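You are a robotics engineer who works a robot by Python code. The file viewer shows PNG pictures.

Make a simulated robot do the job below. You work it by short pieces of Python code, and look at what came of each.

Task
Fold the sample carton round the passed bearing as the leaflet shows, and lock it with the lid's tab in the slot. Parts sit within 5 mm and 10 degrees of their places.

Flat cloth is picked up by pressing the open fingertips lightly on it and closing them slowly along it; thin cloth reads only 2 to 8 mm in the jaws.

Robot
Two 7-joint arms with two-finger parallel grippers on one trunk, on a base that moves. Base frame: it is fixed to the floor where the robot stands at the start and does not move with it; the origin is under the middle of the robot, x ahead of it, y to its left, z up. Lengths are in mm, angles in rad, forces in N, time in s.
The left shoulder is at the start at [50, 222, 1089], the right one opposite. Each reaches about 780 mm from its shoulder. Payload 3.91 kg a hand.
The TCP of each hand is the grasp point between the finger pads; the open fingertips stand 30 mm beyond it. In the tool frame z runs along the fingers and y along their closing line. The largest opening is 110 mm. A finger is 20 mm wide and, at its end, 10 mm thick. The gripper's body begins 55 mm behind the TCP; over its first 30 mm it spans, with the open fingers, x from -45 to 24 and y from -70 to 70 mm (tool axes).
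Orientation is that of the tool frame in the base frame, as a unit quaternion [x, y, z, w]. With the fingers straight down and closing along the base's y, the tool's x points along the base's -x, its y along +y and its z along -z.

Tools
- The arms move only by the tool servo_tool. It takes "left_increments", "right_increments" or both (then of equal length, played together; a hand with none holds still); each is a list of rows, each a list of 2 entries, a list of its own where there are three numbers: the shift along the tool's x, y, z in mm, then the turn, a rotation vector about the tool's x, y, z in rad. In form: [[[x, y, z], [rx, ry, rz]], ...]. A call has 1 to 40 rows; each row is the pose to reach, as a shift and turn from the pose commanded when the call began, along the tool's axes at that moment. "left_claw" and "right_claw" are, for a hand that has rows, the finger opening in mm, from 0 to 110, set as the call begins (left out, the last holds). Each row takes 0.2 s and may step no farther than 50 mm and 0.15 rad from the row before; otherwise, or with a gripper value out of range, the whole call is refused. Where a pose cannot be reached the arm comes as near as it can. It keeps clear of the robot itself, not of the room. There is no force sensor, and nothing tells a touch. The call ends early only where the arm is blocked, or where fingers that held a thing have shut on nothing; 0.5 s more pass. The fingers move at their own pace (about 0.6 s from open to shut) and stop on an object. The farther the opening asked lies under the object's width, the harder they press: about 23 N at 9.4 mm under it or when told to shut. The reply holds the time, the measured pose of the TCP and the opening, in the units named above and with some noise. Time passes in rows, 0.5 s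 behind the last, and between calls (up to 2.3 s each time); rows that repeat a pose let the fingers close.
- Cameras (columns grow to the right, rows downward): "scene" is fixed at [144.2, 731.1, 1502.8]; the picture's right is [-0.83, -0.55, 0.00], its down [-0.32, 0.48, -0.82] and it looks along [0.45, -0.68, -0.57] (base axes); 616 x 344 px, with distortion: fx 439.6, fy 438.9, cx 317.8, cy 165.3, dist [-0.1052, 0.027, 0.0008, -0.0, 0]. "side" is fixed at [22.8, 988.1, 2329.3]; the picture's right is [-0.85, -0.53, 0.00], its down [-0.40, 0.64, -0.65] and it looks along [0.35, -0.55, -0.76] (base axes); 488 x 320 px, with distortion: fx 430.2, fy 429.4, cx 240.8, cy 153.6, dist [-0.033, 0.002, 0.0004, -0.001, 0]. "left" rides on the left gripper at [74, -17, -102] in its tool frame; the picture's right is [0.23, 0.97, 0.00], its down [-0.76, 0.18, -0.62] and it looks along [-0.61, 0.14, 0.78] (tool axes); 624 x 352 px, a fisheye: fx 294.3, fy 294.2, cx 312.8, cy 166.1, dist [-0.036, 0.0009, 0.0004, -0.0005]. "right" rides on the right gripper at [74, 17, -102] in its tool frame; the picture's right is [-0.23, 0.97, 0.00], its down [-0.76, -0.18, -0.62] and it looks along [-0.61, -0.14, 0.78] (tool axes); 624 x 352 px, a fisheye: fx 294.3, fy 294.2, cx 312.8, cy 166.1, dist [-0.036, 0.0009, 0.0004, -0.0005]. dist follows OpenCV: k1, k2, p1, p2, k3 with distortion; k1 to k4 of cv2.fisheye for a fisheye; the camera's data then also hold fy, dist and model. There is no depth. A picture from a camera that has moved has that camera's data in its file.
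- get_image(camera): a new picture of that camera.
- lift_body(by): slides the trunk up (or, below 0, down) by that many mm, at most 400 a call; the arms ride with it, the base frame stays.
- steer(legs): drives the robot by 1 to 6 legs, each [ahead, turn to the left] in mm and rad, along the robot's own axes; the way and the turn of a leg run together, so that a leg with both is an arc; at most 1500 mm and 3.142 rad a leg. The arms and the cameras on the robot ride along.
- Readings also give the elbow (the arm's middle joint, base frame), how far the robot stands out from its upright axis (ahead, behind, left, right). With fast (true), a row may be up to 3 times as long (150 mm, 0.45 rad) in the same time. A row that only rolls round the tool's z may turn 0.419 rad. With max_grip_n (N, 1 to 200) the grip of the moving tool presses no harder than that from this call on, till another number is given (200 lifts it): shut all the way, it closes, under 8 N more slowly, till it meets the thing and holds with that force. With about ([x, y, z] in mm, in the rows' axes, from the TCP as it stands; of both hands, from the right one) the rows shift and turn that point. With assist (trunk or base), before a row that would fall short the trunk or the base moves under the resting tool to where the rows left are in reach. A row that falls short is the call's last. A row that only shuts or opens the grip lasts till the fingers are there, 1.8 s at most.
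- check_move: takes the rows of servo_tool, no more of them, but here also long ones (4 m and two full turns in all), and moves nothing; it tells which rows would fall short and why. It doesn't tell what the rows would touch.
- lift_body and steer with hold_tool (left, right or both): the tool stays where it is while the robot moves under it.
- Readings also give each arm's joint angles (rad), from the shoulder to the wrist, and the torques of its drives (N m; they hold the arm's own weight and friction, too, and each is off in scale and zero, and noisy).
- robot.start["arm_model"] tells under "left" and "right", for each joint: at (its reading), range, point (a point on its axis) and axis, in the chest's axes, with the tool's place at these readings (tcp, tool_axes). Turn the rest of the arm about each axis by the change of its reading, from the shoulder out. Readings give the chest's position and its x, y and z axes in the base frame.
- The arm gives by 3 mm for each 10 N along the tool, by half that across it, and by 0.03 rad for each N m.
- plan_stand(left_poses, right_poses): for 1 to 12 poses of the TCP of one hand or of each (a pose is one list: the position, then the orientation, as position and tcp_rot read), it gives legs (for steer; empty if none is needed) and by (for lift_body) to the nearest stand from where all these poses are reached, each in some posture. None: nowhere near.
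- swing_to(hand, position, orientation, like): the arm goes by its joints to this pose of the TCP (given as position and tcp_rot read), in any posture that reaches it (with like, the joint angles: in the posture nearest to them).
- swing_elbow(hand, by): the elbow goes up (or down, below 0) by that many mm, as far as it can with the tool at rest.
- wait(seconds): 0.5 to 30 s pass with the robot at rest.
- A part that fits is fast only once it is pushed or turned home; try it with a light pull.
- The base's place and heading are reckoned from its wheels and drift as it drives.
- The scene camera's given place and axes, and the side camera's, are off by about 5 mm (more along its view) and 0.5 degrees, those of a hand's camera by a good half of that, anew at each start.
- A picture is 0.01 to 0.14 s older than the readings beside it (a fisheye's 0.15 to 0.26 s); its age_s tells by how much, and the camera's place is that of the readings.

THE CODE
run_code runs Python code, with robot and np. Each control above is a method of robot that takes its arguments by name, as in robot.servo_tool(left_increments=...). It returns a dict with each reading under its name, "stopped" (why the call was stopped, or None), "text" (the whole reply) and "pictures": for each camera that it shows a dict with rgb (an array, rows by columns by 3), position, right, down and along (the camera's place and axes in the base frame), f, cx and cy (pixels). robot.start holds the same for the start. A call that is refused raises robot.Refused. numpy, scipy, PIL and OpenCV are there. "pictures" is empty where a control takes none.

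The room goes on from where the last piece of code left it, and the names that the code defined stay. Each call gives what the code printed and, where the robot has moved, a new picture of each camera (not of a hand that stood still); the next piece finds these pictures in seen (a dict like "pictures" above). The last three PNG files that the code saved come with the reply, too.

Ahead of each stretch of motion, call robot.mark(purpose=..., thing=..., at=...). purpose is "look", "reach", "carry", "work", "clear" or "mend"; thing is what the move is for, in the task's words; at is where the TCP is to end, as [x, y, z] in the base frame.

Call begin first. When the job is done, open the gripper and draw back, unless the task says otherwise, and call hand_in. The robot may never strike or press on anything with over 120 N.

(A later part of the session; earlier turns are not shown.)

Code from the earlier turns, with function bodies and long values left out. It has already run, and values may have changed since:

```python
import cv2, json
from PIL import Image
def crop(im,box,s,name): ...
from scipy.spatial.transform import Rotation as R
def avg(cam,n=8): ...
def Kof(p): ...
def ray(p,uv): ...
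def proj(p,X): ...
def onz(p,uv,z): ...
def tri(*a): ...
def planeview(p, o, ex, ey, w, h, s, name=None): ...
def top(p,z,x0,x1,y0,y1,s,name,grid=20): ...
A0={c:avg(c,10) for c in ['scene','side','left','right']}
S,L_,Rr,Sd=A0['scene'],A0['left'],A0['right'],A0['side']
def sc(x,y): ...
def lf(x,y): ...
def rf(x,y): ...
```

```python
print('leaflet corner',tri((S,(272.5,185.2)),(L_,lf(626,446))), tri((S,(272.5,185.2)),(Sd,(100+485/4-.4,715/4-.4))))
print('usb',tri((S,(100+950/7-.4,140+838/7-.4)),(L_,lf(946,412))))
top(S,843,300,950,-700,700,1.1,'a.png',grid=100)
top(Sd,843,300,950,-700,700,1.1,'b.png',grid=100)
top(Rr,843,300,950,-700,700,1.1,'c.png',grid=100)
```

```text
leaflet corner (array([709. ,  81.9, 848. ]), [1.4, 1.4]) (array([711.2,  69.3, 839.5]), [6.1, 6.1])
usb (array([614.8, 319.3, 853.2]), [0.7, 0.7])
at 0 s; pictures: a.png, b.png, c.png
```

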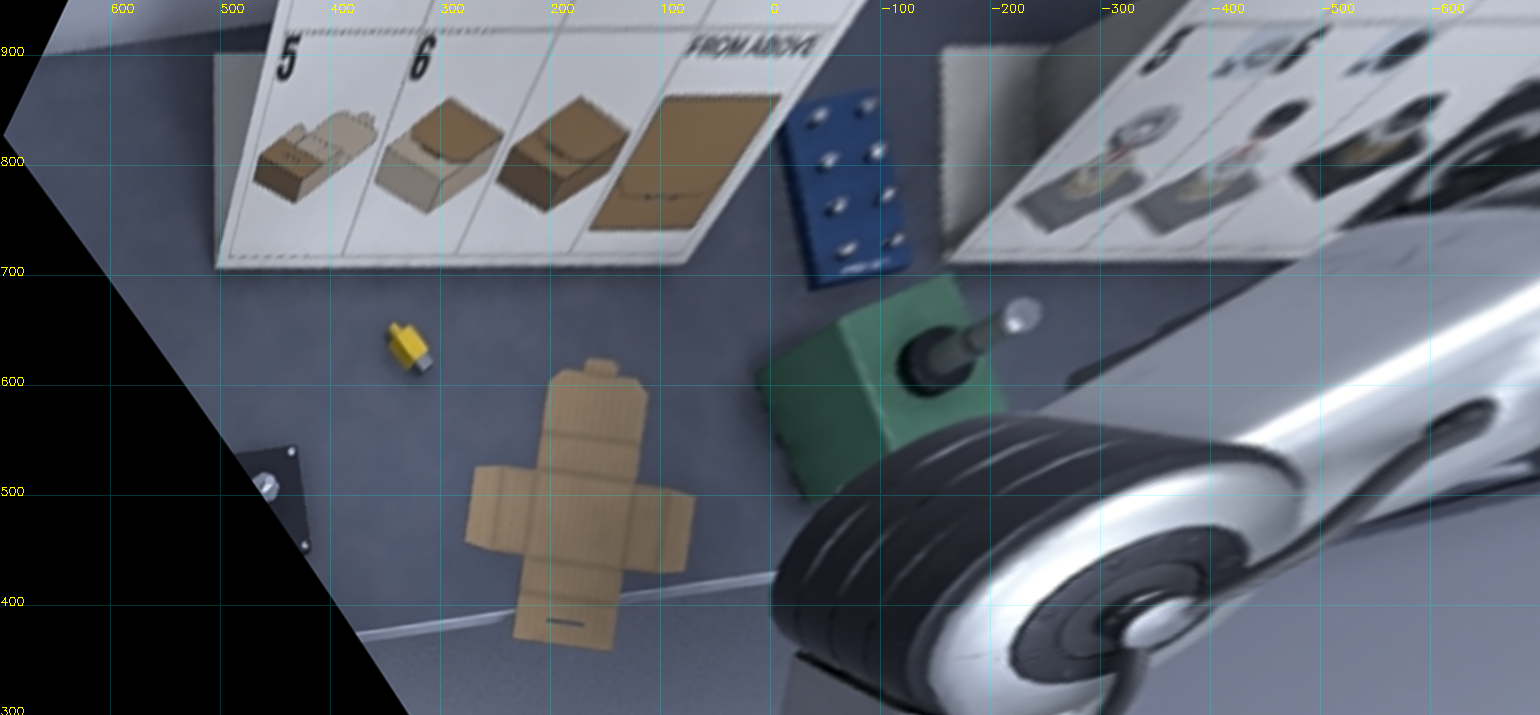

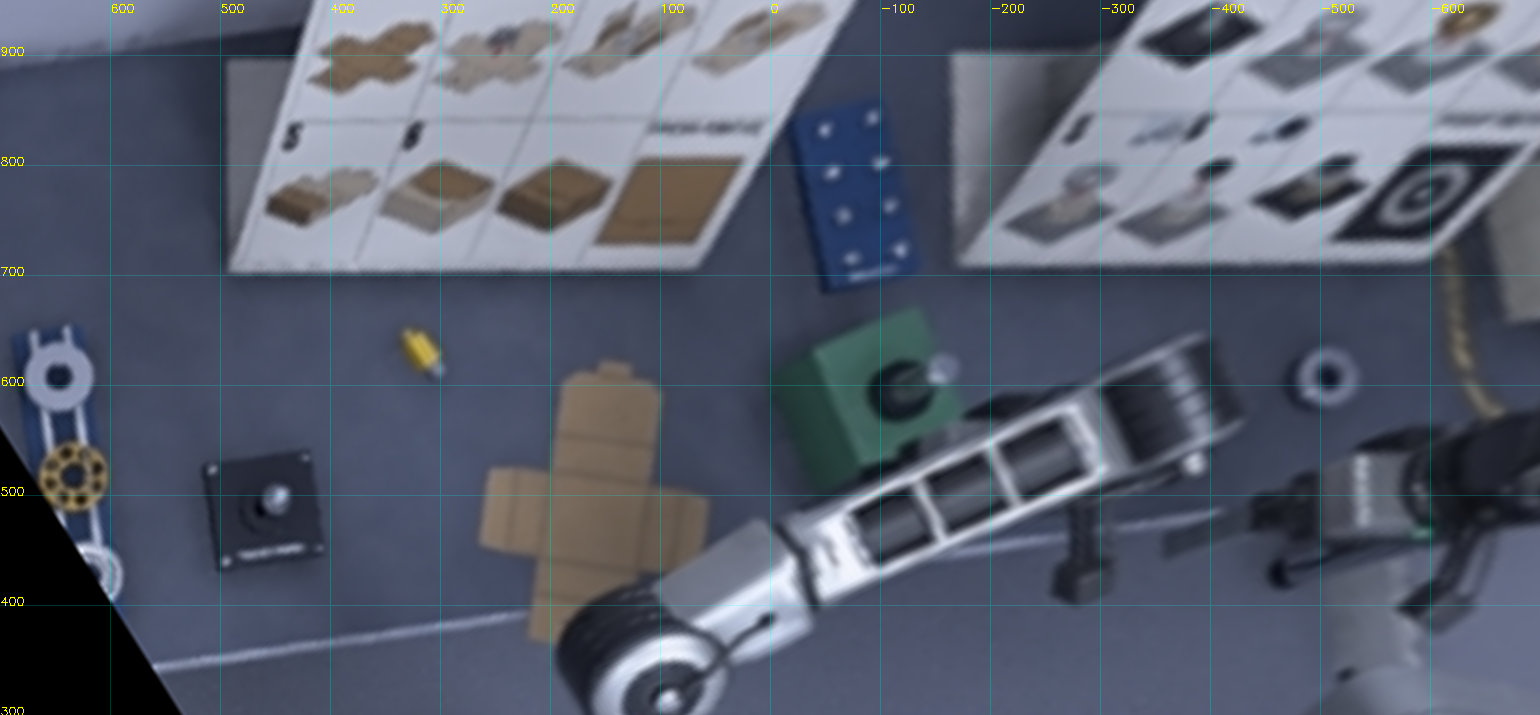

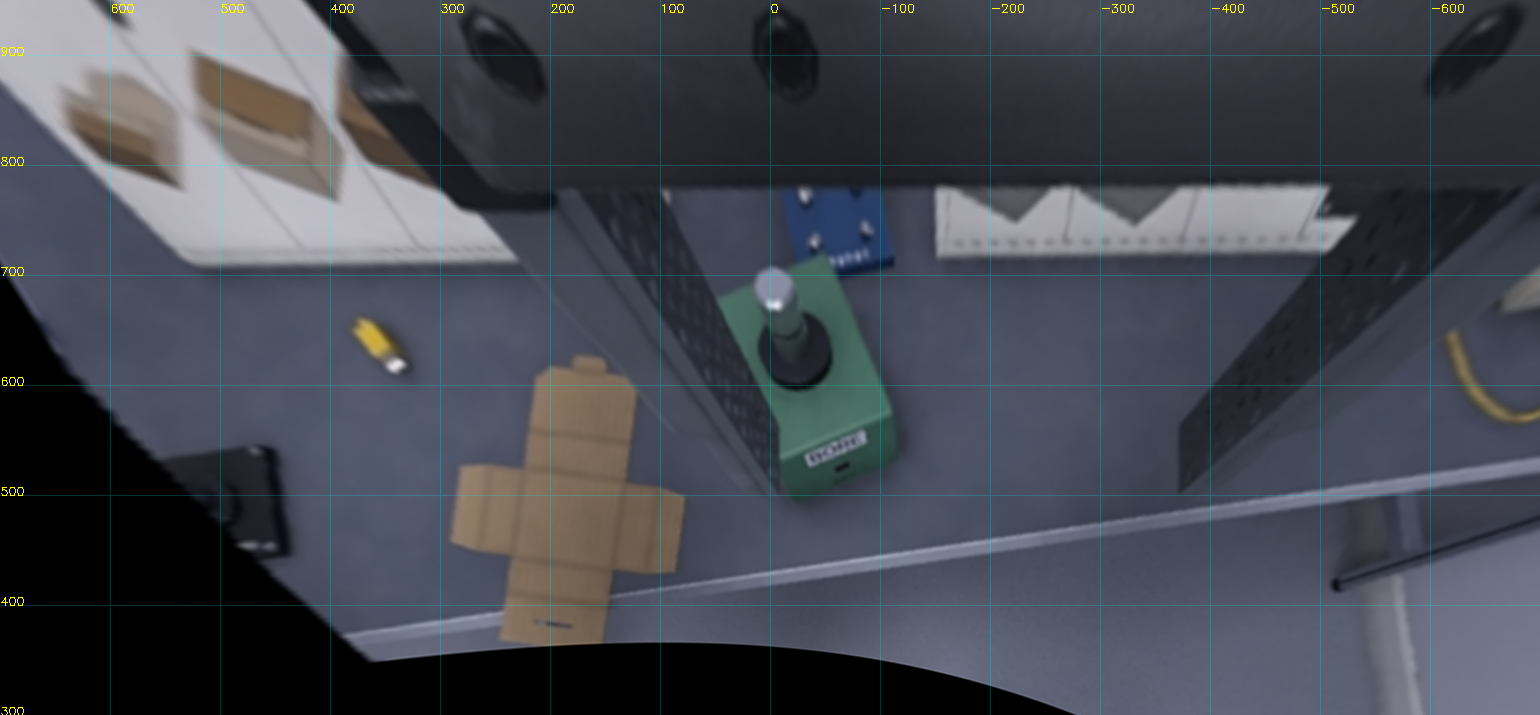

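```python
from scipy.optimize import least_squares
def tv(p,u,v,s=1.1,x1=950,y1=700,z=843): return proj(p,[x1-v/s,y1-u/s,z])
obs={'left':{'fl':(512,633),'fr':(611,646),'lf':(464,536),'lb':(474,461),'rb':(694,494),'rf':(685,566),'L1r':(683,261),'s1':(184,459),'s2':(281,446),'s3':(197,555),'s4':(294,542),'brg':(1317,370),'cage':(22,462),'L2r':(1413,259)},
'scene':{'fl':(512,638),'fr':(611,651),'lf':(464,541),'lb':(474,466),'rb':(695,497),'rf':(685,570),'L1r':(686,264),'L1l':(215,268),'L2l':(944,261),'s2':(292,452),'s4':(306,546)},
'side':{'lf':(479,544),'lb':(489,469),'rb':(709,502),'L1r':(699,269),'L1l':(227,273),'L2l':(957,266),'L2r':(1429,262),'s1':(212,469),'s2':(306,458),'s3':(226,561),'s4':(320,549),'brg':(1327,377),'cage':(73,477)},
'right':{'fl':(499,640),'lf':(450,541),'lb':(460,466),'rb':(686,495),'rf':(675,571),'L2l':(936,258),'L1l':(190,265)}}
obs['scene']['pin']=(1022,315);obs['side']['pin']=(942,368);obs['right']['pin']=(774,287)
def adj(p,d):
    q=dict(p);Q=R.from_rotvec(d[3:]).as_matrix()
    q['position']=p['position']+d[:3]
    for k in('right','down','along'): q[k]=Q@p[k]
    return q
cams=list(obs); names=sorted({n for c in obs for n in obs[c]})
uvs={c:{n:tv(A0[c],*obs[c][n]) for n in obs[c]} for c in cams}
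X0=np.array([tri(*[(A0[c],uvs[c][n]) for c in cams if n in obs[c]])[0] for n in names])
def res(x):
    r=[];X=x[25:].reshape(-1,3)
    for i,c in enumerate(cams):
        d=x[6*i:6*i+6];q=adj(A0[c],d)
        k=1 if c in('scene','side') else .6
        r+=list(d[:3]/(4*k))+list(d[3:]/(.006*k))
        for n in obs[c]: r+=list((proj(q,X[names.index(n)])-uvs[c][n])/.5)
    for n in('fl','fr','lf','lb','rb','rf'): r.append((X[names.index(n),2]-x[24])/.5)
    return np.array(r)
s=least_squares(res,np.r_[np.zeros(24),845,X0.ravel()],x_scale='jac')
cov=np.linalg.inv(s.jac.T@s.jac)
print(s.cost,'z',s.x[24],np.sqrt(cov[24,24]))
np.set_printoptions(suppress=True,precision=3,linewidth=150)
for i,c in enumerate(cams): print(c,s.x[6*i:6*i+6])
for n,X in zip(names,s.x[25:].reshape(-1,3)): print(n,X.round(1))
camadj={c:s.x[6*i:6*i+6].copy() for i,c in enumerate(cams)}
print(robot.plan_stand(right_poses=[[600,-480,880,0,1,0,0],[480,173,880,0,1,0,0]])['text'])
```

```text
11.861196293271096 z 849.7760234875548 2.7024007504050704
left [-2.644  0.781  2.568 -0.001  0.001  0.003]
scene [ 3.116 -3.023  1.705 -0.001  0.002  0.   ]
side [ 0.236  1.759 -0.044  0.004 -0.002  0.001]
right [ 1.437 -0.326 -3.166 -0.002 -0.002 -0.003]
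L1l [701.  504.2 852. ]
L1r [703.9  81.5 852.6]
L2l [ 708.6 -153.2  850.1]
L2r [ 713.3 -581.4  846.4]
brg [ 604.2 -478.2  858.3]
cage [511.8 648.6 871. ]
fl [370.2 234.4 849.8]
fr [358.9 145.  849.8]
lb [524.8 269.  849.8]
lf [457.6 277.8 849.8]
pin [567.4 -48.6 971.5]
rb [497.1  70.  849.7]
rf [431.1  78.8 849.8]
s1 [521.5 521.2 859. ]
s2 [533.2 436.7 857.5]
s3 [437.2 508.9 859.7]
s4 [449.  424.6 858.3]
legs: [[225.0, 0.0]]
by: 0.0
at 0 s; pictures: scene, side
```

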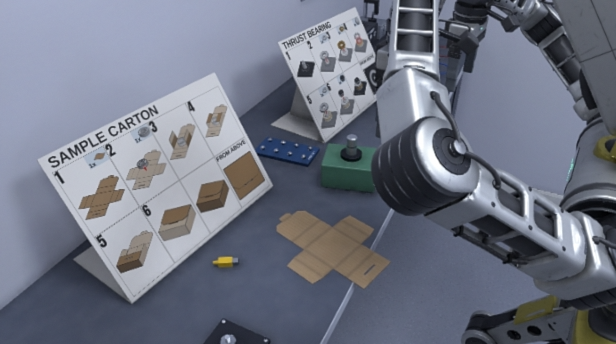

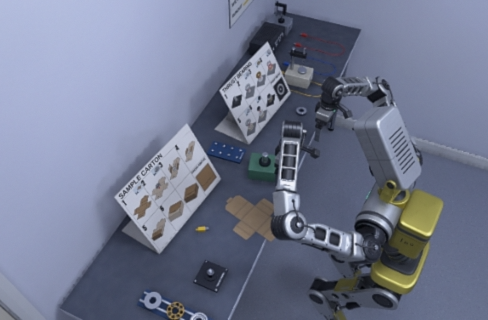

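```python
AM=robot.start['arm_model']
def rot(ax,a):
    ax=np.array(ax,float);ax=ax/np.linalg.norm(ax)
    K=np.array([[0,-ax[2],ax[1]],[ax[2],0,-ax[0]],[-ax[1],ax[0],0]])
    return np.eye(3)+np.sin(a)*K+(1-np.cos(a))*K@K
def fk(h,q,full=False):
    m=AM[h];Q=np.eye(3);t=np.zeros(3);pts=[];axs=[]
    for i in range(7):
        p=np.array(m['point'][i]);a=np.array(m['axis'][i])
        pts.append(Q@p+t);axs.append(Q@a)
        r=rot(a,q[i]-m['at'][i]); t=t+Q@(p-r@p);Q=Q@r
    P=Q@np.array(m['tcp'])+t;T=Q@np.array(m['tool_axes']).T
    return (P,T,np.array(pts),np.array(axs)) if full else (P,T)
def ik(h,P,T,q0=None,chest=(0,0,1090),hd=0,it=120):
    C=rot([0,0,1],hd);P=C.T@(np.array(P)-np.array(chest));T=C.T@T
    lo,hi=np.array(AM[h]['range']).T
    q=np.array(AM[h]['at'] if q0 is None else q0,float)
    for k in range(it):
        p,t,pts,axs=fk(h,q,True)
        e=np.r_[(P-p)/300,R.from_matrix(T@t.T).as_rotvec()]
        J=np.vstack([np.cross(axs,p-pts).T/300,axs.T])
        Ji=J.T@np.linalg.inv(J@J.T+1e-3*np.eye(6))
        g=np.maximum(0,.45-(q-lo))-np.maximum(0,.45-(hi-q))
        dq=Ji@e+(np.eye(7)-Ji@J)@g*(.5 if k<it-15 else 0)
        n=np.abs(dq).max()
        if n>.2:dq*=.2/n
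        q=np.clip(q+dq,lo,hi)
        if n<2e-4:break
    p,t,pts,axs=fk(h,q,True)
    err=np.linalg.norm(P-p)+300*np.linalg.norm(R.from_matrix(T@t.T).as_rotvec())
    return q,err,np.minimum(q-lo,hi-q).min(),(C@pts.T).T+np.array(chest)
def frame(z,x):
    z=np.array(z,float);z/=np.linalg.norm(z);x=np.array(x,float);x=x-z*(x@z);x/=np.linalg.norm(x)
    return np.stack([x,np.cross(z,x),z],1)
d2r=np.pi/180
def ori(az,tilt,roll=0):
    # fingers lean towards azimuth az (deg) by tilt from straight down; roll 0: camera on the side away from az (under the hand)
    a=np.array([np.cos(az*d2r),np.sin(az*d2r),0])
    z=a*np.sin(tilt*d2r)+np.array([0,0,-np.cos(tilt*d2r)])
    x=-a*np.cos(tilt*d2r)+np.array([0,0,-np.sin(tilt*d2r)])
    return frame(z,x)@rot([0,0,1],roll*d2r)
for ch in [(0,0,1090),(80,0,1090),(120,0,1090),(120,0,1150),(160,0,1150)]:
    for nm,P,T in [('brg',[600,-475,880],ori(-20,0)),('ctr',[478,174,882],ori(0,0))]:
        q,e,m,pts=ik('right',P,T,chest=ch);print(ch,nm,q,round(e,1),round(m,2),pts[3].round())
p,t,pts,axs=fk('right',AM['right']['at'],True);print(np.linalg.norm(pts[3]-pts[1]),np.linalg.norm(pts[5]-pts[3]))
crop(Sd['rgb'],(260,60,460,320),5,'a.png')
crop(S['rgb'],(350,0,616,344),4,'b.png')
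```

```text
(0, 0, 1090) brg [ 1.534  0.459 -1.597  0.058 -1.528  1.523 -3.002] 74.8 0.0 [ 325. -336. 1079.]
(0, 0, 1090) ctr [ 1.53  -0.401 -1.574  0.46  -1.602  1.546 -2.16 ] 105.6 0.0 [ 316.  -87. 1079.]
(80, 0, 1090) brg [ 1.542  0.98  -1.597  0.992 -1.557  1.52  -2.781] 0.0 0.22 [ 312. -458. 1084.]
(80, 0, 1090) ctr [ 1.523 -0.337 -1.575  1.044 -1.616  1.557 -1.761] 0.1 0.06 [ 404. -105. 1077.]
(120, 0, 1090) brg [ 1.568  1.141 -1.637  1.244 -1.55   1.506 -2.69 ] 0.0 0.31 [ 312. -484. 1088.]
(120, 0, 1090) ctr [ 1.522 -0.308 -1.581  1.225 -1.616  1.559 -1.608] 0.1 0.09 [ 447. -113. 1076.]
(120, 0, 1150) brg [ 1.445  1.114 -1.661  1.205 -1.55   1.361 -2.702] 0.0 0.3 [ 318. -481. 1129.]
(120, 0, 1150) ctr [ 1.328 -0.312 -1.576  1.187 -1.811  1.548 -1.639] 0.0 0.09 [ 439. -112. 1083.]
(160, 0, 1150) brg [ 1.487  1.256 -1.727  1.412 -1.559  1.333 -2.635] 0.0 0.37 [ 320. -499. 1138.]
(160, 0, 1150) ctr [ 1.314 -0.302 -1.595  1.335 -1.822  1.564 -1.5  ] 0.1 0.1 [ 479. -115. 1079.]
298.27834316289204 288.60589044577733
at 0 s; pictures: a.png, b.png
```

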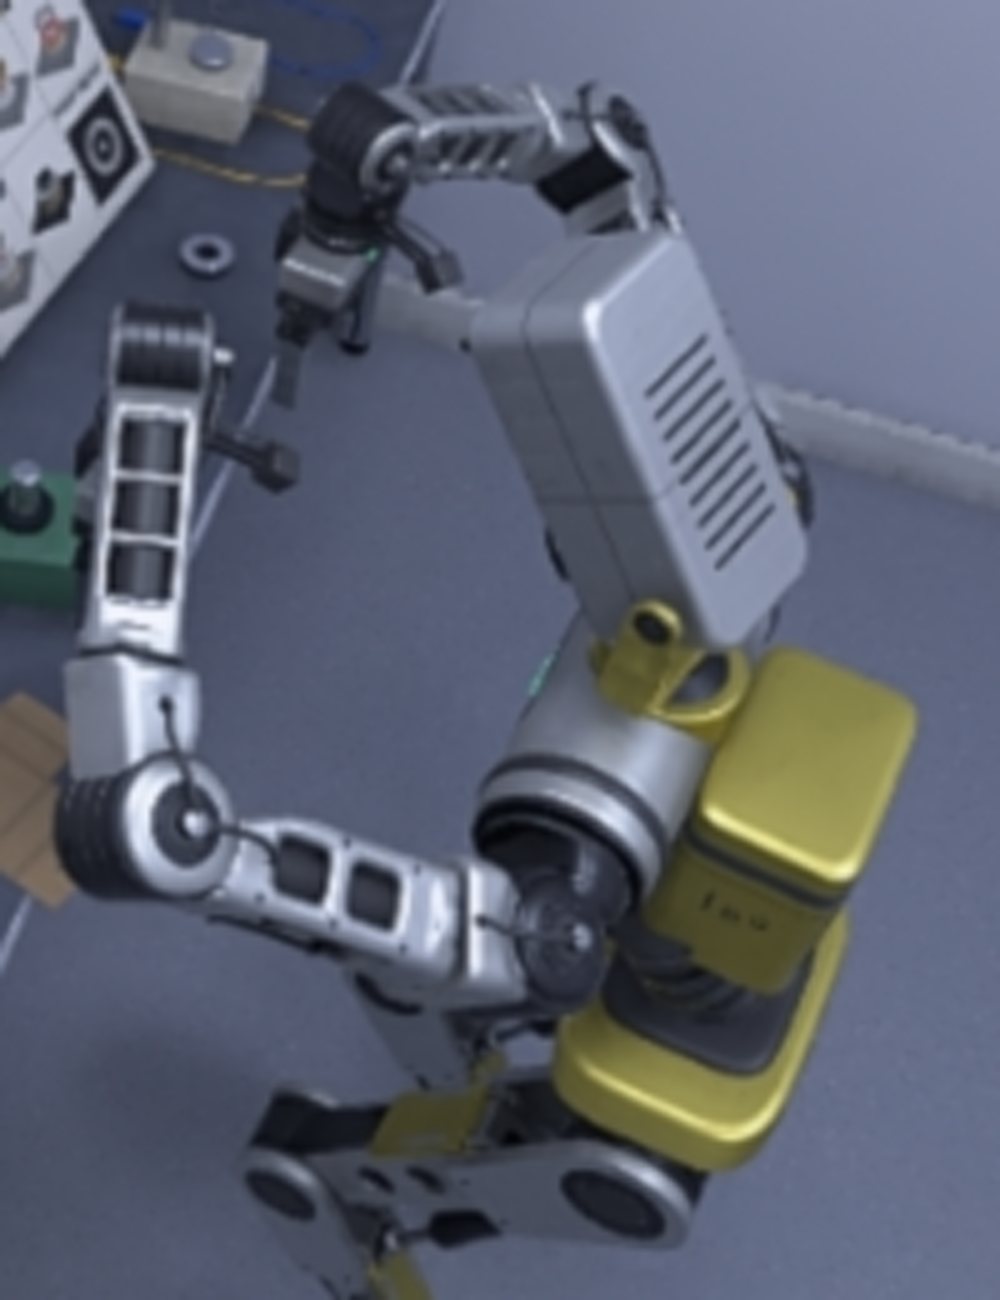

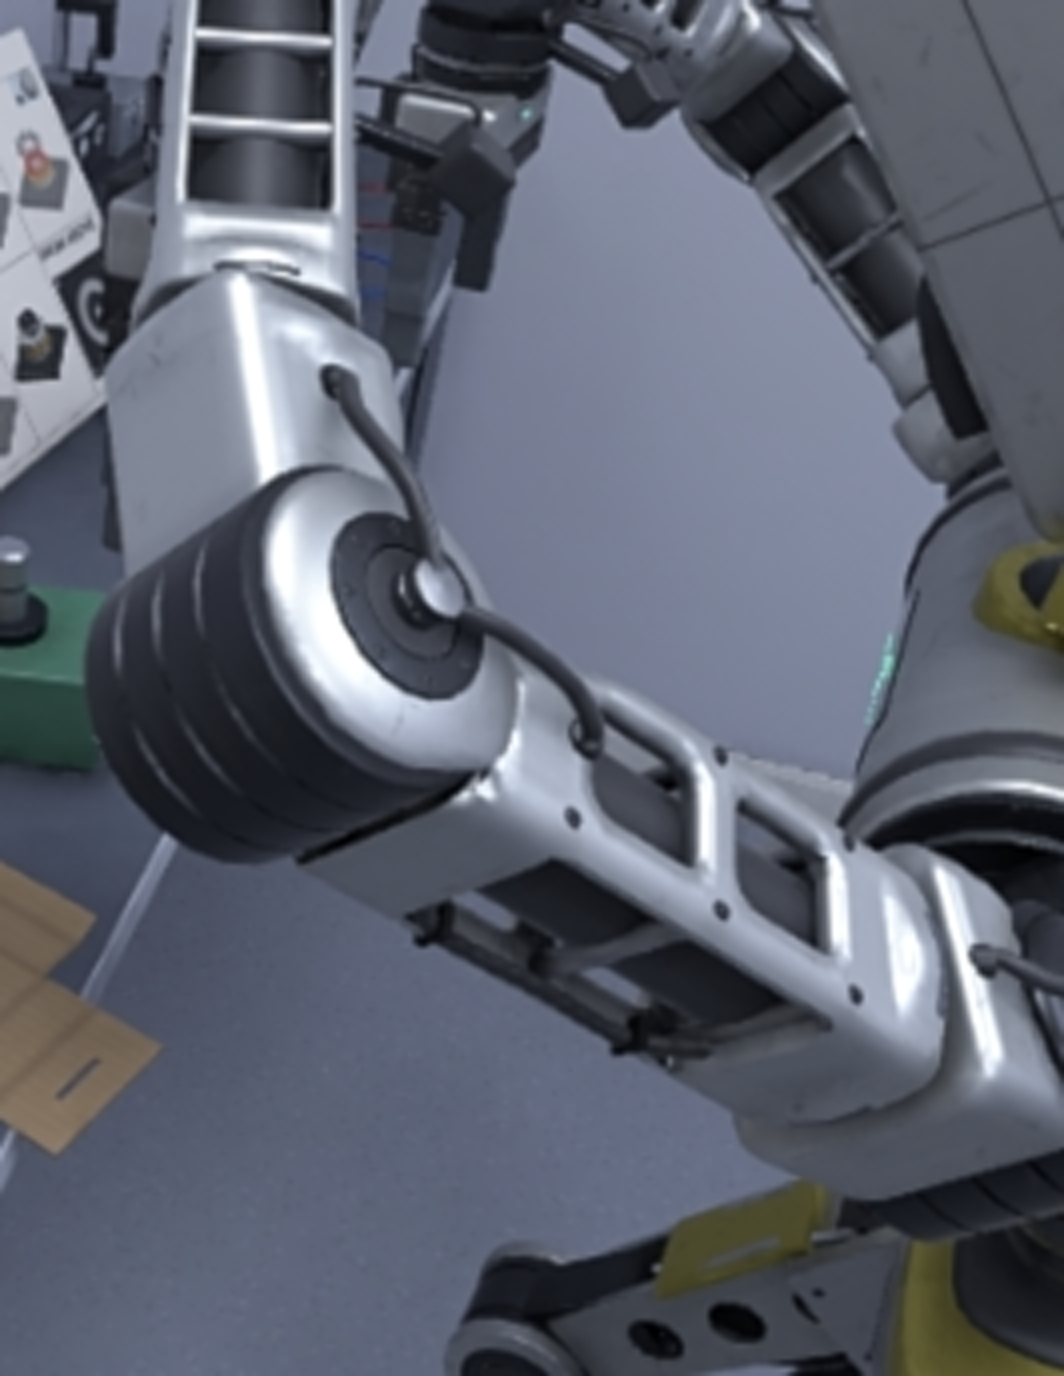

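```python
CC=np.array([478,174,849.]);CA=-7.6
def CR(): return rot([0,0,1],CA*d2r)
def cw(u,v,z): return CC+CR()@np.array([u,v,z],float)
def wc(X): return (np.array(X)-CC)@CR()
def tip2tcp(tip,T): return np.array(tip)-30*T[:,2]
def co(az,tilt,roll=0): return ori(az+CA,tilt,roll)
keyL=[('H0',(-80,60,150),co(-90,0)),('H0b',(-60,0,80),co(180,-30)),('H1',(-33,0,9),co(180,-60)),('F1',(-85,0,0),co(180,-90)),('F1b',(-70,0,10),co(180,-30)),('F2',(-70,0,10),co(180,25)),('H2',(-30,0,40),co(180,-45))]
keyR=[('ctr',(0,0,2),co(90,0)),('W1',(0,-70,0),co(90,0)),('W1b',(0,-60,20),co(90,-40)),('W2',(0,70,0),co(90,0)),('W2b',(0,60,20),co(90,35)),('flap',(0,0,40),co(180,0)),('hold',(25,0,5),co(180,35)),('lid',(115,0,0),co(180,0)),('lid2',(100,0,30),co(180,-40)),('lid3',(0,0,25),co(180,20))]
for bx,hd,cz in [(80,15,1090),(80,25,1090),(100,15,1090),(100,25,1090),(100,25,1150)]:
    print('---',bx,hd,cz)
    for h,key in(('left',keyL),('right',keyR)):
        q=None
        for nm,tp,T in key:
            q,e,m,pts=ik(h,tip2tcp(cw(*tp),T),T,q0=q,chest=(bx,0,cz),hd=hd*d2r)
            print(h,nm,q.round(2),round(e,1),round(m,2),pts[3].round())
```

```text
--- 80 15 1090
left H0 [ 1.48  0.65 -1.    1.94 -1.42  2.01 -3.  ] 250.9 0.0 [ 267.  452. 1078.]
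left H0b [ 2.91 -0.1  -2.57  2.43 -2.86  0.04 -3.  ] 158.6 0.0 [ 163.  211. 1373.]
left H1 [ 2.31 -0.39 -2.57  2.51 -2.86  1.31 -3.  ] 156.5 0.0 [ 307.  163. 1260.]
left F1 [ 1.71 -0.4  -2.57  2.48 -2.86  2.01 -2.97] 302.7 0.0 [ 364.  175. 1110.]
left F1b [ 2.64 -0.18 -2.57  2.47 -2.86  0.35 -3.  ] 167.3 0.0 [ 236.  207. 1337.]
left F2 [ 2.38 -0.26 -2.57  1.63 -2.86 -1.22 -3.  ] 277.1 0.0 [ 294.  196. 1285.]
left H2 [ 2.62 -0.18 -2.57  2.49 -2.86  0.66 -3.  ] 161.3 0.0 [ 241.  208. 1334.]
right ctr [ 1.56  0.03 -1.62  1.39 -1.57  1.52 -2.96] 0.1 0.04 [ 471. -114. 1086.]
right W1 [ 1.58  0.27 -1.65  1.7  -1.57  1.5  -2.89] 0.1 0.11 [ 483. -183. 1090.]
right W1b [ 1.61 -0.33 -1.89  0.84 -1.34  2.01 -3.  ] 63.1 0.0 [ 422.  -20. 1095.]
right W2 [ 1.54 -0.24 -1.61  0.96 -1.58  1.53 -3.  ] 34.2 0.0 [ 437.  -41. 1081.]
right W2b [ 1.82  0.18 -1.99  1.67 -1.58  0.59 -2.77] 0.0 0.24 [ 474. -160. 1155.]
right flap [ 1.59  0.03 -1.53  1.39 -1.56  1.62 -3.  ] 459.7 0.0 [ 471. -115. 1096.]
right hold [ 1.32 -0.13 -1.14  0.64 -1.52  1.89 -3.  ] 624.3 0.0 [ 447.  -73. 1026.]
right lid [ 1.54 -0.01 -1.6   0.92 -1.57  1.53 -3.  ] 587.1 0.0 [ 467. -102. 1081.]
right lid2 [ 2.09 -0.25 -2.31  1.49 -1.61  1.1  -3.  ] 354.4 0.0 [ 408.  -51. 1219.]
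right lid3 [ 1.36 -0.   -1.26  1.12 -1.54  1.78 -3.  ] 527.9 0.0 [ 463. -107. 1035.]
--- 80 25 1090
left H0 [ 1.55  0.44 -1.11  1.79 -1.48  2.01 -3.  ] 275.7 0.0 [ 236.  440. 1093.]
left H0b [ 2.83 -0.16 -2.57  2.28 -2.86  0.   -3.  ] 151.9 0.0 [ 153.  214. 1362.]
left H1 [ 2.33 -0.4  -2.57  2.4  -2.86  1.18 -3.  ] 143.3 0.0 [ 272.  195. 1264.]
left F1 [ 1.8  -0.4  -2.57  2.36 -2.86  2.01 -3.  ] 230.7 0.0 [ 326.  221. 1135.]
left F1b [ 2.61 -0.26 -2.57  2.32 -2.86  0.27 -3.  ] 157.3 0.0 [ 213.  211. 1326.]
left F2 [ 2.3  -0.4  -2.57  1.38 -2.86 -1.34 -3.  ] 261.5 0.0 [ 277.  198. 1257.]
left H2 [ 2.59 -0.26 -2.57  2.34 -2.86  0.58 -3.  ] 144.2 0.0 [ 217.  212. 1323.]
right ctr [ 1.57  0.27 -1.64  1.59 -1.57  1.51 -2.83] 0.1 0.17 [ 510. -112. 1090.]
right W1 [ 1.59  0.5  -1.67  1.87 -1.58  1.48 -2.77] 0.1 0.23 [ 517. -179. 1094.]
right W1b [ 1.73 -0.08 -2.02  1.14 -1.14  1.92 -3.  ] 5.0 0.0 [ 467.  -19. 1127.]
right W2 [ 1.55  0.03 -1.62  1.23 -1.57  1.52 -2.95] 0.1 0.06 [ 485.  -45. 1084.]
right W2b [ 1.79  0.43 -1.97  1.85 -1.78  0.67 -2.58] 0.0 0.43 [ 512. -161. 1144.]
right flap [ 1.58  0.27 -1.52  1.59 -1.56  1.62 -3.  ] 419.3 0.0 [ 510. -113. 1094.]
right hold [ 1.2   0.18 -1.01  1.02 -1.53  1.91 -3.  ] 560.3 0.0 [488. -95. 991.]
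right lid [ 1.55  0.29 -1.61  1.22 -1.57  1.52 -3.  ] 537.8 0.0 [ 511. -118. 1084.]
right lid2 [ 2.16 -0.1  -2.41  1.67 -1.61  1.09 -3.  ] 312.9 0.0 [ 430.  -34. 1242.]
right lid3 [ 1.3   0.26 -1.19  1.37 -1.54  1.79 -3.  ] 483.6 0.0 [ 501. -113. 1019.]
--- 100 15 1090
left H0 [ 1.44  0.66 -0.94  2.01 -1.38  2.01 -3.  ] 241.0 0.0 [ 282.  456. 1070.]
left H0b [ 2.95 -0.09 -2.57  2.5  -2.86  0.08 -3.  ] 144.3 0.0 [ 171.  211. 1377.]
left H1 [ 2.29 -0.4  -2.57  2.51 -2.86  1.39 -3.  ] 155.5 0.0 [ 330.  161. 1255.]
left F1 [ 1.64 -0.4  -2.57  2.51 -2.86  2.01 -2.98] 331.0 0.0 [ 384.  176. 1091.]
left F1b [ 2.65 -0.17 -2.57  2.51 -2.86  0.41 -3.  ] 154.8 0.0 [ 253.  207. 1339.]
left F2 [ 2.43 -0.27 -2.57  1.73 -2.86 -1.16 -3.  ] 256.4 0.0 [ 306.  193. 1294.]
left H2 [ 2.63 -0.18 -2.57  2.51 -2.86  0.72 -3.  ] 151.5 0.0 [ 259.  207. 1336.]
right ctr [ 1.57  0.03 -1.63  1.45 -1.57  1.51 -2.89] 0.1 0.11 [ 491. -114. 1087.]
right W1 [ 1.58  0.26 -1.65  1.76 -1.58  1.49 -2.82] 0.1 0.18 [ 503. -181. 1091.]
right W1b [ 1.63 -0.32 -1.89  0.94 -1.29  2.01 -3.  ] 32.6 0.0 [ 445.  -23. 1101.]
right W2 [ 1.54 -0.23 -1.6   1.05 -1.58  1.53 -3.  ] 11.2 0.0 [ 459.  -44. 1080.]
right W2b [ 1.87  0.15 -2.04  1.74 -1.63  0.55 -2.64] 0.0 0.36 [ 489. -153. 1169.]
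right flap [ 1.58  0.03 -1.52  1.46 -1.56  1.62 -3.  ] 438.9 0.0 [ 491. -114. 1095.]
right hold [ 1.27 -0.08 -1.11  0.81 -1.53  1.89 -3.  ] 590.2 0.0 [ 470.  -88. 1011.]
right lid [ 1.55  0.02 -1.61  1.04 -1.57  1.52 -3.  ] 560.8 0.0 [ 490. -112. 1082.]
right lid2 [ 2.11 -0.26 -2.29  1.55 -1.61  1.12 -3.  ] 337.3 0.0 [ 423.  -48. 1225.]
right lid3 [ 1.34  0.01 -1.25  1.22 -1.54  1.78 -3.  ] 504.8 0.0 [ 483. -112. 1028.]
--- 100 25 1090
left H0 [ 1.51  0.46 -1.05  1.87 -1.46  2.01 -3.  ] 266.7 0.0 [ 250.  445. 1084.]
left H0b [ 2.86 -0.14 -2.57  2.35 -2.86  0.04 -3.  ] 143.6 0.0 [ 161.  215. 1367.]
left H1 [ 2.33 -0.4  -2.57  2.46 -2.86  1.25 -3.  ] 134.0 0.0 [ 293.  196. 1263.]
left F1 [ 1.75 -0.4  -2.57  2.4  -2.86  2.01 -3.  ] 242.5 0.0 [ 348.  221. 1123.]
left F1b [ 2.63 -0.26 -2.57  2.39 -2.86  0.33 -3.  ] 145.8 0.0 [ 228.  210. 1330.]
left F2 [ 2.35 -0.4  -2.57  1.5  -2.86 -1.27 -3.  ] 241.5 0.0 [ 289.  194. 1268.]
left H2 [ 2.61 -0.27 -2.57  2.42 -2.86  0.64 -3.  ] 132.0 0.0 [ 233.  209. 1327.]
right ctr [ 1.58  0.26 -1.64  1.65 -1.57  1.5  -2.76] 0.1 0.24 [ 529. -109. 1090.]
right W1 [ 1.6   0.48 -1.67  1.93 -1.58  1.48 -2.7 ] 0.1 0.3 [ 537. -174. 1095.]
right W1b [ 1.77 -0.1  -2.06  1.21 -1.06  1.87 -2.97] 0.2 0.04 [ 483.  -16. 1139.]
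right W2 [ 1.56  0.03 -1.62  1.29 -1.57  1.52 -2.88] 0.1 0.12 [ 505.  -44. 1085.]
right W2b [ 1.6   0.46 -1.74  1.91 -1.92  0.87 -2.56] 0.0 0.45 [ 537. -168. 1095.]
right flap [ 1.58  0.26 -1.52  1.65 -1.56  1.63 -3.  ] 399.0 0.0 [ 529. -110. 1093.]
right hold [ 1.15  0.2  -0.99  1.14 -1.53  1.9  -3.  ] 536.0 0.0 [ 506. -102.  980.]
right lid [ 1.56  0.31 -1.62  1.31 -1.57  1.52 -3.  ] 515.2 0.0 [ 532. -124. 1085.]
right lid2 [ 2.18 -0.12 -2.38  1.72 -1.61  1.11 -3.  ] 297.0 0.0 [ 445.  -31. 1245.]
right lid3 [ 1.28  0.26 -1.18  1.45 -1.54  1.78 -3.  ] 462.6 0.0 [ 520. -115. 1013.]
--- 100 25 1150
left H0 [ 1.52  0.55 -1.28  1.95 -1.51  1.83 -3.  ] 264.4 0.0 [ 231.  460. 1143.]
left H0b [ 2.66 -0.25 -2.57  2.36 -2.86  0.27 -3.  ] 147.0 0.0 [ 221.  210. 1395.]
left H1 [ 2.09 -0.4  -2.57  2.34 -2.86  1.34 -3.  ] 199.4 0.0 [ 325.  211. 1269.]
left F1 [ 1.57 -0.4  -2.57  2.22 -2.86  2.01 -3.  ] 298.7 0.0 [ 349.  222. 1132.]
left F1b [ 2.4  -0.36 -2.57  2.34 -2.86  0.51 -3.  ] 167.9 0.0 [ 279.  203. 1341.]
left F2 [ 2.21 -0.4  -2.57  1.45 -2.86 -1.19 -3.  ] 288.8 0.0 [ 310.  204. 1297.]
left H2 [ 2.39 -0.39 -2.57  2.36 -2.86  0.81 -3.  ] 151.6 0.0 [ 283.  196. 1336.]
right ctr [ 1.57  0.23 -1.83  1.61 -1.58  1.31 -2.76] 0.0 0.24 [ 527. -101. 1145.]
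right W1 [ 1.67  0.42 -1.96  1.89 -1.59  1.21 -2.68] 0.0 0.32 [ 536. -157. 1171.]
right W1b [ 1.62 -0.12 -2.07  1.15 -1.17  1.82 -2.97] 0.2 0.03 [ 484.   -9. 1155.]
right W2 [ 1.5   0.01 -1.75  1.26 -1.59  1.38 -2.89] 0.1 0.11 [ 501.  -40. 1124.]
right W2b [ 1.43  0.45 -1.75  1.86 -2.09  0.84 -2.55] 0.0 0.45 [ 534. -166. 1109.]
right flap [ 1.58  0.26 -1.72  1.64 -1.57  1.43 -3.  ] 398.8 0.0 [ 528. -107. 1150.]
right hold [ 1.1   0.2  -1.1   1.07 -1.54  1.78 -3.  ] 568.1 0.0 [ 500. -105. 1025.]
right lid [ 1.51  0.29 -1.75  1.27 -1.57  1.36 -3.  ] 518.2 0.0 [ 530. -117. 1128.]
right lid2 [ 2.09 -0.25 -2.54  1.67 -1.64  0.97 -3.  ] 259.7 0.0 [ 435.    5. 1278.]
right lid3 [ 1.24  0.28 -1.32  1.42 -1.56  1.63 -3.  ] 481.7 0.0 [ 518. -122. 1060.]
at 0 s; pictures: none, as the robot has not moved
```

```python
def ikm(h,P,T,**k):
    best=None
    for j7 in(0,2,-2):
        r=ik(h,P,T,q0=[1.3,.5,-1.3,1.7,-1.5,1.3,j7],**k)
        sc_=r[1]-5*r[2]
        if best is None or sc_<best[0]-.05:best=(sc_,r)
    return best[1]
keyL=[('H0',(-40,120,150),co(120,0)),('H0b',(-60,0,80),co(180,-30)),('H1',(-33,0,9),co(180,-60)),('F1',(-85,0,0),co(180,-90)),('F1b',(-70,0,10),co(180,-30)),('F2',(-70,0,10),co(180,25)),('H2',(-30,0,40),co(180,-45)),('W2',(0,70,0),co(90,0)),('W2b',(0,60,20),co(90,40))]
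keyR=[('ctr',(0,0,2),co(-90,0)),('W1',(0,-70,0),co(-90,0)),('W1b',(0,-60,20),co(-90,40)),('W2',(0,70,0),co(-90,0)),('W2b',(0,60,20),co(-90,-35)),('flap',(0,0,40),co(180,0)),('hold',(25,0,5),co(180,35)),('lid',(115,0,0),co(180,0)),('lid2',(100,0,30),co(180,-40)),('lid3',(0,0,25),co(180,20))]
for bx,hd,cz in [(80,0,1090),(80,12,1090),(80,25,1090),(80,12,1030),(80,25,1030)]:
    print('---',bx,hd,cz)
    for h,key in(('left',keyL),('right',keyR)):
        for nm,tp,T in key:
            q,e,m,pts=ikm(h,tip2tcp(cw(*tp),T),T,chest=(bx,0,cz),hd=hd*d2r)
            print(h,nm,q.round(2),round(e,1),round(m,2),pts[3].round())
```

```text
--- 80 0 1090
left H0 [ 2.42  1.12 -2.15  1.97 -1.17  1.64 -0.42] 0.0 0.37 [ 234.  483. 1192.]
left H0b [ 1.53  1.14 -1.36  2.51 -1.94  1.56  1.36] 81.1 0.0 [ 273.  484. 1089.]
left H1 [ 1.74  0.94 -2.55  2.51 -2.86  1.56  2.06] 279.1 0.0 [ 314.  457. 1105.]
left F1 [-0.39  1.05 -0.94  2.42 -1.52 -1.11 -1.31] 0.1 0.1 [ 79. 472. 936.]
left F1b [ 1.01  1.14 -1.23  2.51 -2.34  1.57  1.32] 105.3 0.0 [ 252.  485. 1021.]
left F2 [ 1.79  0.74 -1.96  1.89 -1.13  1.56  0.92] 0.0 0.45 [ 357.  410. 1134.]
left H2 [ 1.11  1.17 -1.37  2.51 -2.63  1.47  1.39] 123.7 0.0 [ 251.  489. 1034.]
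left W2 [ 1.47  1.02 -1.52  1.96 -1.63  1.56 -0.76] 0.0 0.45 [ 302.  465. 1074.]
left W2b [ 1.97  0.42 -2.22  1.94 -1.59  1.67 -0.31] 0.0 0.34 [ 391.  328. 1188.]
right ctr [ 1.52 -0.34 -1.57  1.04 -1.62  1.56 -0.06] 0.1 0.06 [ 404. -105. 1075.]
right W1 [ 1.52 -0.07 -1.58  1.41 -1.63  1.56  0.05] 0.0 0.33 [ 425. -181. 1073.]
right W1b [ 1.57 -0.4  -1.96  0.5  -1.42  2.01 -0.29] 235.9 0.0 [ 397.  -89. 1083.]
right W2 [ 1.51 -0.4  -1.57  0.59 -1.63  1.55 -0.22] 201.6 0.0 [ 396.  -87. 1074.]
right W2b [ 1.43 -0.09 -1.55  1.39 -1.74  0.97  0.04] 0.0 0.31 [ 422. -176. 1049.]
right flap [ 1.64 -0.34 -1.59  1.04 -1.49  1.57  1.51] 0.1 0.06 [ 404. -105. 1109.]
right hold [ 1.47 -0.38 -1.61  0.32 -1.1   1.81  1.  ] 105.0 0.02 [ 398.  -94. 1063.]
right lid [ 1.52 -0.4  -1.55  0.22 -1.62  1.54  0.93] 164.9 0.0 [ 396.  -87. 1078.]
right lid2 [ 1.48 -0.33 -1.62  1.19 -2.34  1.59  1.67] 0.1 0.07 [ 404. -107. 1064.]
right lid3 [ 1.6  -0.4  -1.7   0.59 -1.12  1.65  1.17] 42.6 0.0 [ 396.  -88. 1095.]
--- 80 12 1090
left H0 [ 2.21  0.81 -1.98  1.78 -1.14  1.56 -0.51] 0.0 0.45 [ 217.  463. 1214.]
left H0b [ 1.49  0.84 -1.35  2.47 -1.98  1.56  1.26] 0.1 0.04 [ 248.  475. 1077.]
left H1 [-0.06  0.47 -0.54  2.51 -2.86  1.27  0.47] 153.0 0.0 [ 56. 351. 820.]
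left F1 [-0.75  0.22 -0.24  2.37 -2.41  0.02 -0.74] 0.1 0.15 [-111.  248.  864.]
left F1b [ 1.25  0.86 -1.44  2.5  -2.29  1.51  1.26] 0.1 0.01 [ 233.  478. 1027.]
left F2 [ 1.79  0.42 -1.97  1.67 -1.07  1.56  0.79] 0.0 0.45 [ 329.  387. 1144.]
left H2 [ 1.43  0.88 -1.66  2.51 -2.55  1.36  1.41] 2.6 0.0 [ 237.  481. 1060.]
left W2 [ 1.5   0.69 -1.55  1.75 -1.63  1.56 -0.85] 0.0 0.45 [ 283.  448. 1074.]
left W2b [ 1.94  0.14 -2.18  1.73 -1.57  1.62 -0.45] 0.0 0.39 [ 352.  311. 1188.]
right ctr [ 1.52 -0.04 -1.57  1.32 -1.62  1.56  0.13] 0.0 0.36 [ 458. -114. 1075.]
right W1 [ 1.52  0.2  -1.58  1.64 -1.63  1.56  0.21] 0.0 0.45 [ 472. -184. 1074.]
right W1b [ 1.68 -0.4  -2.07  0.74 -1.18  1.98 -0.14] 35.6 0.0 [ 408.  -22. 1109.]
right W2 [ 1.52 -0.33 -1.57  0.87 -1.63  1.55 -0.03] 0.1 0.07 [ 420.  -37. 1075.]
right W2b [ 1.33  0.18 -1.43  1.62 -1.92  1.08  0.21] 0.0 0.58 [ 464. -179. 1022.]
right flap [ 1.64 -0.04 -1.6   1.32 -1.5   1.56  1.7 ] 0.0 0.36 [ 458. -114. 1110.]
right hold [ 1.54 -0.28 -1.93  0.4  -0.74  1.74  1.  ] 0.0 0.12 [ 429.  -51. 1075.]
right lid [ 1.52 -0.12 -1.56  0.8  -1.62  1.55  1.26] 0.1 0.28 [ 450.  -93. 1076.]
right lid2 [ 1.62 -0.08 -1.77  1.43 -2.16  1.59  1.9 ] 0.0 0.32 [ 455. -104. 1101.]
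right lid3 [ 1.59 -0.06 -1.64  1.03 -1.17  1.57  1.42] 0.0 0.34 [ 456. -108. 1095.]
--- 80 25 1090
left H0 [ 2.06  0.48 -1.84  1.54 -1.14  1.56 -0.62] 0.0 0.45 [ 200.  435. 1214.]
left H0b [ 1.49  0.57 -1.37  2.28 -2.    1.51  1.12] 0.1 0.23 [ 208.  462. 1072.]
left H1 [ 0.46  0.57 -1.02  2.39 -2.86  1.23  0.76] 106.1 0.0 [ 82. 409. 863.]
left F1 [-0.53  0.21 -0.39  2.28 -2.41  0.19 -0.75] 0.1 0.23 [-112.  215.  829.]
left F1b [ 1.3   0.6  -1.47  2.31 -2.25  1.45  1.13] 0.1 0.2 [ 192.  465. 1023.]
left F2 [ 1.82  0.07 -2.02  1.4  -0.97  1.56  0.59] 0.0 0.45 [ 294.  347. 1156.]
left H2 [ 1.46  0.61 -1.66  2.33 -2.49  1.25  1.3 ] 0.0 0.18 [ 196.  470. 1061.]
left W2 [ 1.51  0.34 -1.56  1.49 -1.62  1.56 -0.99] 0.0 0.45 [ 257.  417. 1074.]
left W2b [ 1.87 -0.11 -2.09  1.49 -1.62  1.63 -0.62] 0.0 0.29 [ 310.  297. 1167.]
right ctr [ 1.52  0.28 -1.57  1.59 -1.62  1.56  0.31] 0.0 0.45 [ 509. -113. 1075.]
right W1 [ 1.51  0.5  -1.57  1.87 -1.63  1.56  0.37] 0.0 0.45 [ 517. -180. 1074.]
right W1b [ 1.83 -0.14 -2.19  1.14 -0.97  1.82  0.06] 0.1 0.19 [ 454.   -8. 1153.]
right W2 [ 1.52  0.03 -1.56  1.23 -1.63  1.56  0.19] 0.0 0.43 [ 485.  -45. 1074.]
right W2b [ 1.31  0.48 -1.4   1.85 -2.    1.11  0.38] 0.0 0.66 [ 510. -176. 1022.]
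right flap [ 1.65  0.27 -1.6   1.59 -1.5   1.56  1.88] 0.0 0.45 [ 509. -113. 1111.]
right hold [ 1.56  0.24 -1.76  1.02 -0.89  1.56  1.28] 0.0 0.45 [ 507. -104. 1082.]
right lid [ 1.51  0.29 -1.55  1.21 -1.63  1.56  1.49] 0.0 0.45 [ 510. -118. 1074.]
right lid2 [ 1.78  0.17 -1.94  1.67 -2.02  1.56  2.12] 0.0 0.45 [ 497.  -86. 1143.]
right lid3 [ 1.53  0.31 -1.54  1.37 -1.26  1.56  1.63] 0.0 0.45 [ 511. -122. 1079.]
--- 80 12 1030
left H0 [ 2.43  0.71 -2.13  1.67 -0.95  1.59 -0.61] 0.0 0.42 [ 203.  440. 1202.]
left H0b [ 1.74  0.83 -1.33  2.41 -1.73  1.56  1.25] 0.1 0.1 [ 246.  474. 1070.]
left H1 [ 1.46  0.94 -1.82  2.51 -2.86  1.36  1.57] 97.5 0.0 [ 222.  490. 1004.]
left F1 [-0.78  0.02 -0.17  2.51 -2.43  0.32 -0.8 ] 43.7 0.0 [-109.  188.  805.]
left F1b [ 1.46  0.85 -1.36  2.51 -2.02  1.56  1.28] 0.1 0.0 [ 243.  478. 1010.]
left F2 [ 2.03  0.38 -2.08  1.67 -0.86  1.56  0.71] 0.0 0.45 [ 315.  374. 1146.]
left H2 [ 1.3   0.84 -1.23  2.51 -2.31  1.56  1.24] 12.4 0.0 [242. 475. 980.]
left W2 [ 1.74  0.68 -1.67  1.75 -1.44  1.56 -0.86] 0.0 0.45 [ 282.  446. 1070.]
left W2b [ 2.12  0.14 -2.18  1.74 -1.43  1.62 -0.54] 0.0 0.38 [ 330.  307. 1176.]
right ctr [ 1.71 -0.04 -1.61  1.31 -1.42  1.56  0.12] 0.0 0.36 [ 456. -114. 1071.]
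right W1 [ 1.71  0.2  -1.6   1.63 -1.44  1.56  0.21] 0.0 0.45 [ 470. -184. 1070.]
right W1b [ 1.85 -0.4  -2.1   0.77 -1.03  2.01 -0.17] 36.1 0.0 [ 402.  -24. 1094.]
right W2 [ 1.7  -0.33 -1.62  0.86 -1.42  1.58 -0.04] 0.1 0.07 [ 418.  -37. 1064.]
right W2b [ 1.44  0.17 -1.36  1.63 -1.82  1.17  0.22] 0.0 0.57 [ 470. -175.  996.]
right flap [ 1.83 -0.05 -1.64  1.28 -1.3   1.57  1.67] 0.0 0.35 [ 448. -113. 1105.]
right hold [ 1.68 -0.26 -1.99  0.46 -0.59  1.79  1.05] 0.0 0.14 [ 432.  -57. 1054.]
right lid [ 1.69 -0.12 -1.67  0.79 -1.4   1.58  1.25] 0.1 0.28 [ 448.  -91. 1064.]
right lid2 [ 1.8  -0.08 -1.77  1.44 -1.98  1.58  1.87] 0.0 0.32 [ 448. -105. 1094.]
right lid3 [ 1.78 -0.08 -1.74  1.01 -0.95  1.58  1.4 ] 0.0 0.33 [ 449. -105. 1088.]
--- 80 25 1030
left H0 [ 2.3   0.4  -2.03  1.43 -0.9   1.56 -0.75] 0.0 0.45 [ 186.  404. 1210.]
left H0b [ 1.63  0.55 -1.28  2.23 -1.8   1.56  1.1 ] 0.0 0.28 [ 211.  460. 1053.]
left H1 [ 1.37  0.69 -1.67  2.46 -2.86  1.25  1.41] 3.5 0.0 [174. 480. 980.]
left F1 [-0.57 -0.02 -0.31  2.47 -2.47  0.51 -0.8 ] 0.1 0.05 [-94. 150. 769.]
left F1b [ 1.46  0.59 -1.38  2.32 -2.03  1.51  1.14] 0.1 0.19 [ 202.  466. 1004.]
left F2 [ 2.04  0.03 -2.11  1.4  -0.76  1.57  0.51] 0.0 0.43 [ 280.  331. 1154.]
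left H2 [ 1.4   0.59 -1.35  2.34 -2.3   1.43  1.15] 0.1 0.17 [199. 466. 991.]
left W2 [ 1.71  0.34 -1.64  1.49 -1.43  1.56 -1.  ] 0.0 0.45 [ 255.  415. 1070.]
left W2b [ 2.05 -0.11 -2.08  1.51 -1.47  1.63 -0.69] 0.0 0.29 [ 293.  290. 1156.]
right ctr [ 1.72  0.27 -1.62  1.58 -1.43  1.56  0.3 ] 0.0 0.45 [ 507. -113. 1072.]
right W1 [ 1.72  0.5  -1.62  1.87 -1.44  1.56  0.36] 0.0 0.45 [ 515. -180. 1070.]
right W1b [ 1.98 -0.14 -2.21  1.16 -0.86  1.88  0.02] 0.1 0.13 [ 442.  -13. 1136.]
right W2 [ 1.71  0.03 -1.64  1.22 -1.42  1.56  0.18] 0.0 0.43 [ 482.  -45. 1069.]
right W2b [ 1.43  0.47 -1.34  1.86 -1.87  1.19  0.39] 0.0 0.65 [ 515. -171.  995.]
right flap [ 1.84  0.26 -1.66  1.55 -1.31  1.56  1.85] 0.0 0.45 [ 500. -114. 1107.]
right hold [ 1.76  0.23 -1.93  1.04 -0.66  1.57  1.26] 0.0 0.44 [ 503. -103. 1078.]
right lid [ 1.71  0.29 -1.68  1.2  -1.42  1.56  1.48] 0.0 0.45 [ 508. -117. 1069.]
right lid2 [ 1.94  0.17 -1.94  1.68 -1.86  1.56  2.06] 0.0 0.45 [ 486.  -93. 1131.]
right lid3 [ 1.74  0.3  -1.65  1.35 -1.06  1.56  1.61] 0.0 0.45 [ 508. -121. 1076.]
at 0 s; pictures: none, as the robot has not moved
```

```python
def read(n=6):
    rs=[robot.get_image(camera='side') for i in range(n)]
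    o={}
    for h in('left','right'):
        Ps=np.array([r[h+'_position'] for r in rs])
        o[h]=(Ps.mean(0),R.from_quat([r[h+'_tcp_rot'] for r in rs]).mean().as_matrix())
        o[h+'_sd']=Ps.std(0)
        o[h+'_open']=np.mean([r[h+'_opening'] for r in rs])
        o[h+'_q']=np.mean([r[h+'_joint angles'] for r in rs],0)
        o[h+'_tq']=np.mean([r[h+'_joint torques'] for r in rs],0)
        o[h+'_elbow']=np.mean([r[h+'_elbow'] for r in rs],0)
    o['chest']=np.mean([r['chest position'] for r in rs],0); ax=np.mean([r['chest axes'] for r in rs],0)
    o['hd']=np.arctan2(ax[0][1],ax[0][0])
    return o
print(robot.get_image(camera='side')['text'])
robot.mark(purpose='reach',thing='passed bearing',at=[600,-475,882])
r=robot.steer(legs=[[50,0.385]]);print(r['text'])
```

```text
taken
t: 1.8
left_position: [348.4, 277.6, 1188.6]
left_tcp_rot: [-0.193, 0.981, 0.0, 0.0]
left_opening: 110.0
left_joint angles: [2.217, 0.557, -1.464, 1.543, -0.988, 2.0, -1.995]
left_joint torques: [10.73, -2.25, 5.06, -2.73, -0.12, 0.1, -0.02]
left_elbow: [148.8, 441.8, 1251.3]
right_position: [449.4, 2.8, 1154.8]
right_tcp_rot: [-0.194, 0.981, -0.001, 0.0]
right_opening: 110.1
right_joint angles: [2.086, 0.667, -1.358, 1.705, -1.052, 2.011, -1.941]
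right_joint torques: [9.9, -1.13, 5.03, -2.14, 0.04, 0.02, 0.06]
right_elbow: [441.5, -253.8, 1212.0]
trunk travel left (down, up): [-331.0, 151.0]
robot x, y, heading: [48.4, 13.2, 0.393]
stands out: [425.0, 293.0, 428.0, 457.0]
chest position: [48.0, 7.5, 1089.2]
chest axes: [[0.9255, 0.3787, -0.0001], [-0.3787, 0.9255, -0.0002], [0.0, 0.0002, 1.0]]
at 2 s; pictures: scene, right, left, side
```

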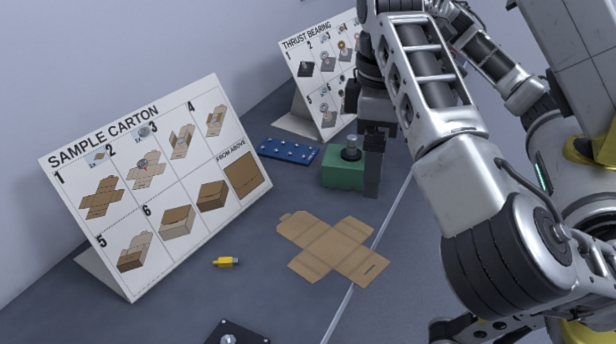

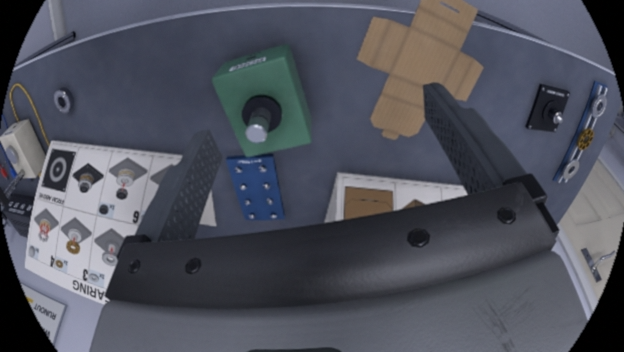

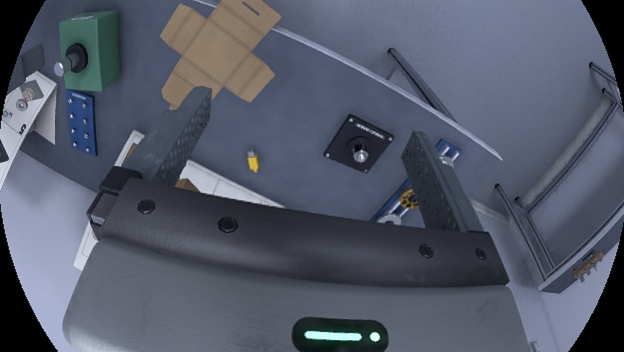

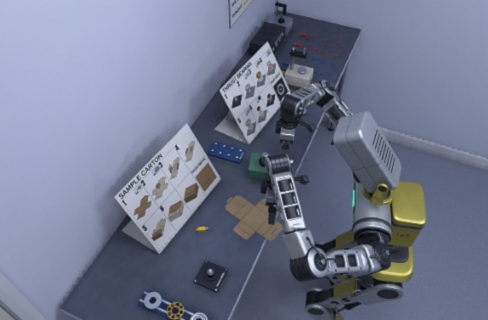

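```python
last=r
g=[robot.get_image(camera='right') for i in range(4)]
print(g[0].keys())
for x in g: print(x['pictures']['right']['position'],x['pictures']['right']['along'])
print(r['right_position'],r['right_tcp_rot'],r['right_joint angles'])
def camT(p): return np.stack([p['right'],p['down'],p['along']],1)
A1={c:avg(c,8) for c in ['left','right']}
for h in('left','right'):
  for rr,p in((robot.start,robot.start['pictures'][h]),(robot.start,A0[h]),(r,A1[h]),(r,seen[h])):
    T=R.from_quat(rr[h+'_tcp_rot']).as_matrix()
    print(h,T.T@(p['position']-rr[h+'_position']),R.from_matrix(T.T@camT(p)).as_rotvec())
top(A1['right'],850,300,950,-700,700,1.1,'a.png',grid=100)
top(A1['right'],850,340,660,40,310,3,'b.png')
top(A1['left'],850,340,660,40,310,3,'c.png')
```

```text
dict_keys(['stopped', 'text', 'taken', 'pictures'])
[ 377.4   -6.9 1258.9] [ 0.615  0.099 -0.782]
[ 377.4   -6.9 1258.9] [ 0.615  0.099 -0.782]
[ 377.4   -6.9 1258.9] [ 0.615  0.099 -0.782]
[ 377.4   -6.9 1258.9] [ 0.615  0.099 -0.782]
[449.4, 2.8, 1154.8] [-0.194, 0.981, -0.001, 0.0] [2.086, 0.667, -1.358, 1.705, -1.052, 2.011, -1.941]
left [  72.   -16.6 -101.7] [-0.569 -0.45   1.289]
left [  72.   -16.6 -101.7] [-0.569 -0.45   1.289]
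left [  72.12   -17.807 -102.   ] [-0.569 -0.45   1.286]
left [  72.12   -17.807 -102.   ] [-0.569 -0.45   1.286]
right [  72.    18.2 -102.4] [-0.48  -0.603  1.723]
right [  72.    18.2 -102.4] [-0.48  -0.603  1.723]
right [  70.313   18.231 -104.109] [-0.479 -0.601  1.726]
right [  70.313   18.231 -104.109] [-0.479 -0.601  1.726]
at 2 s; pictures: a.png, b.png, c.png
```

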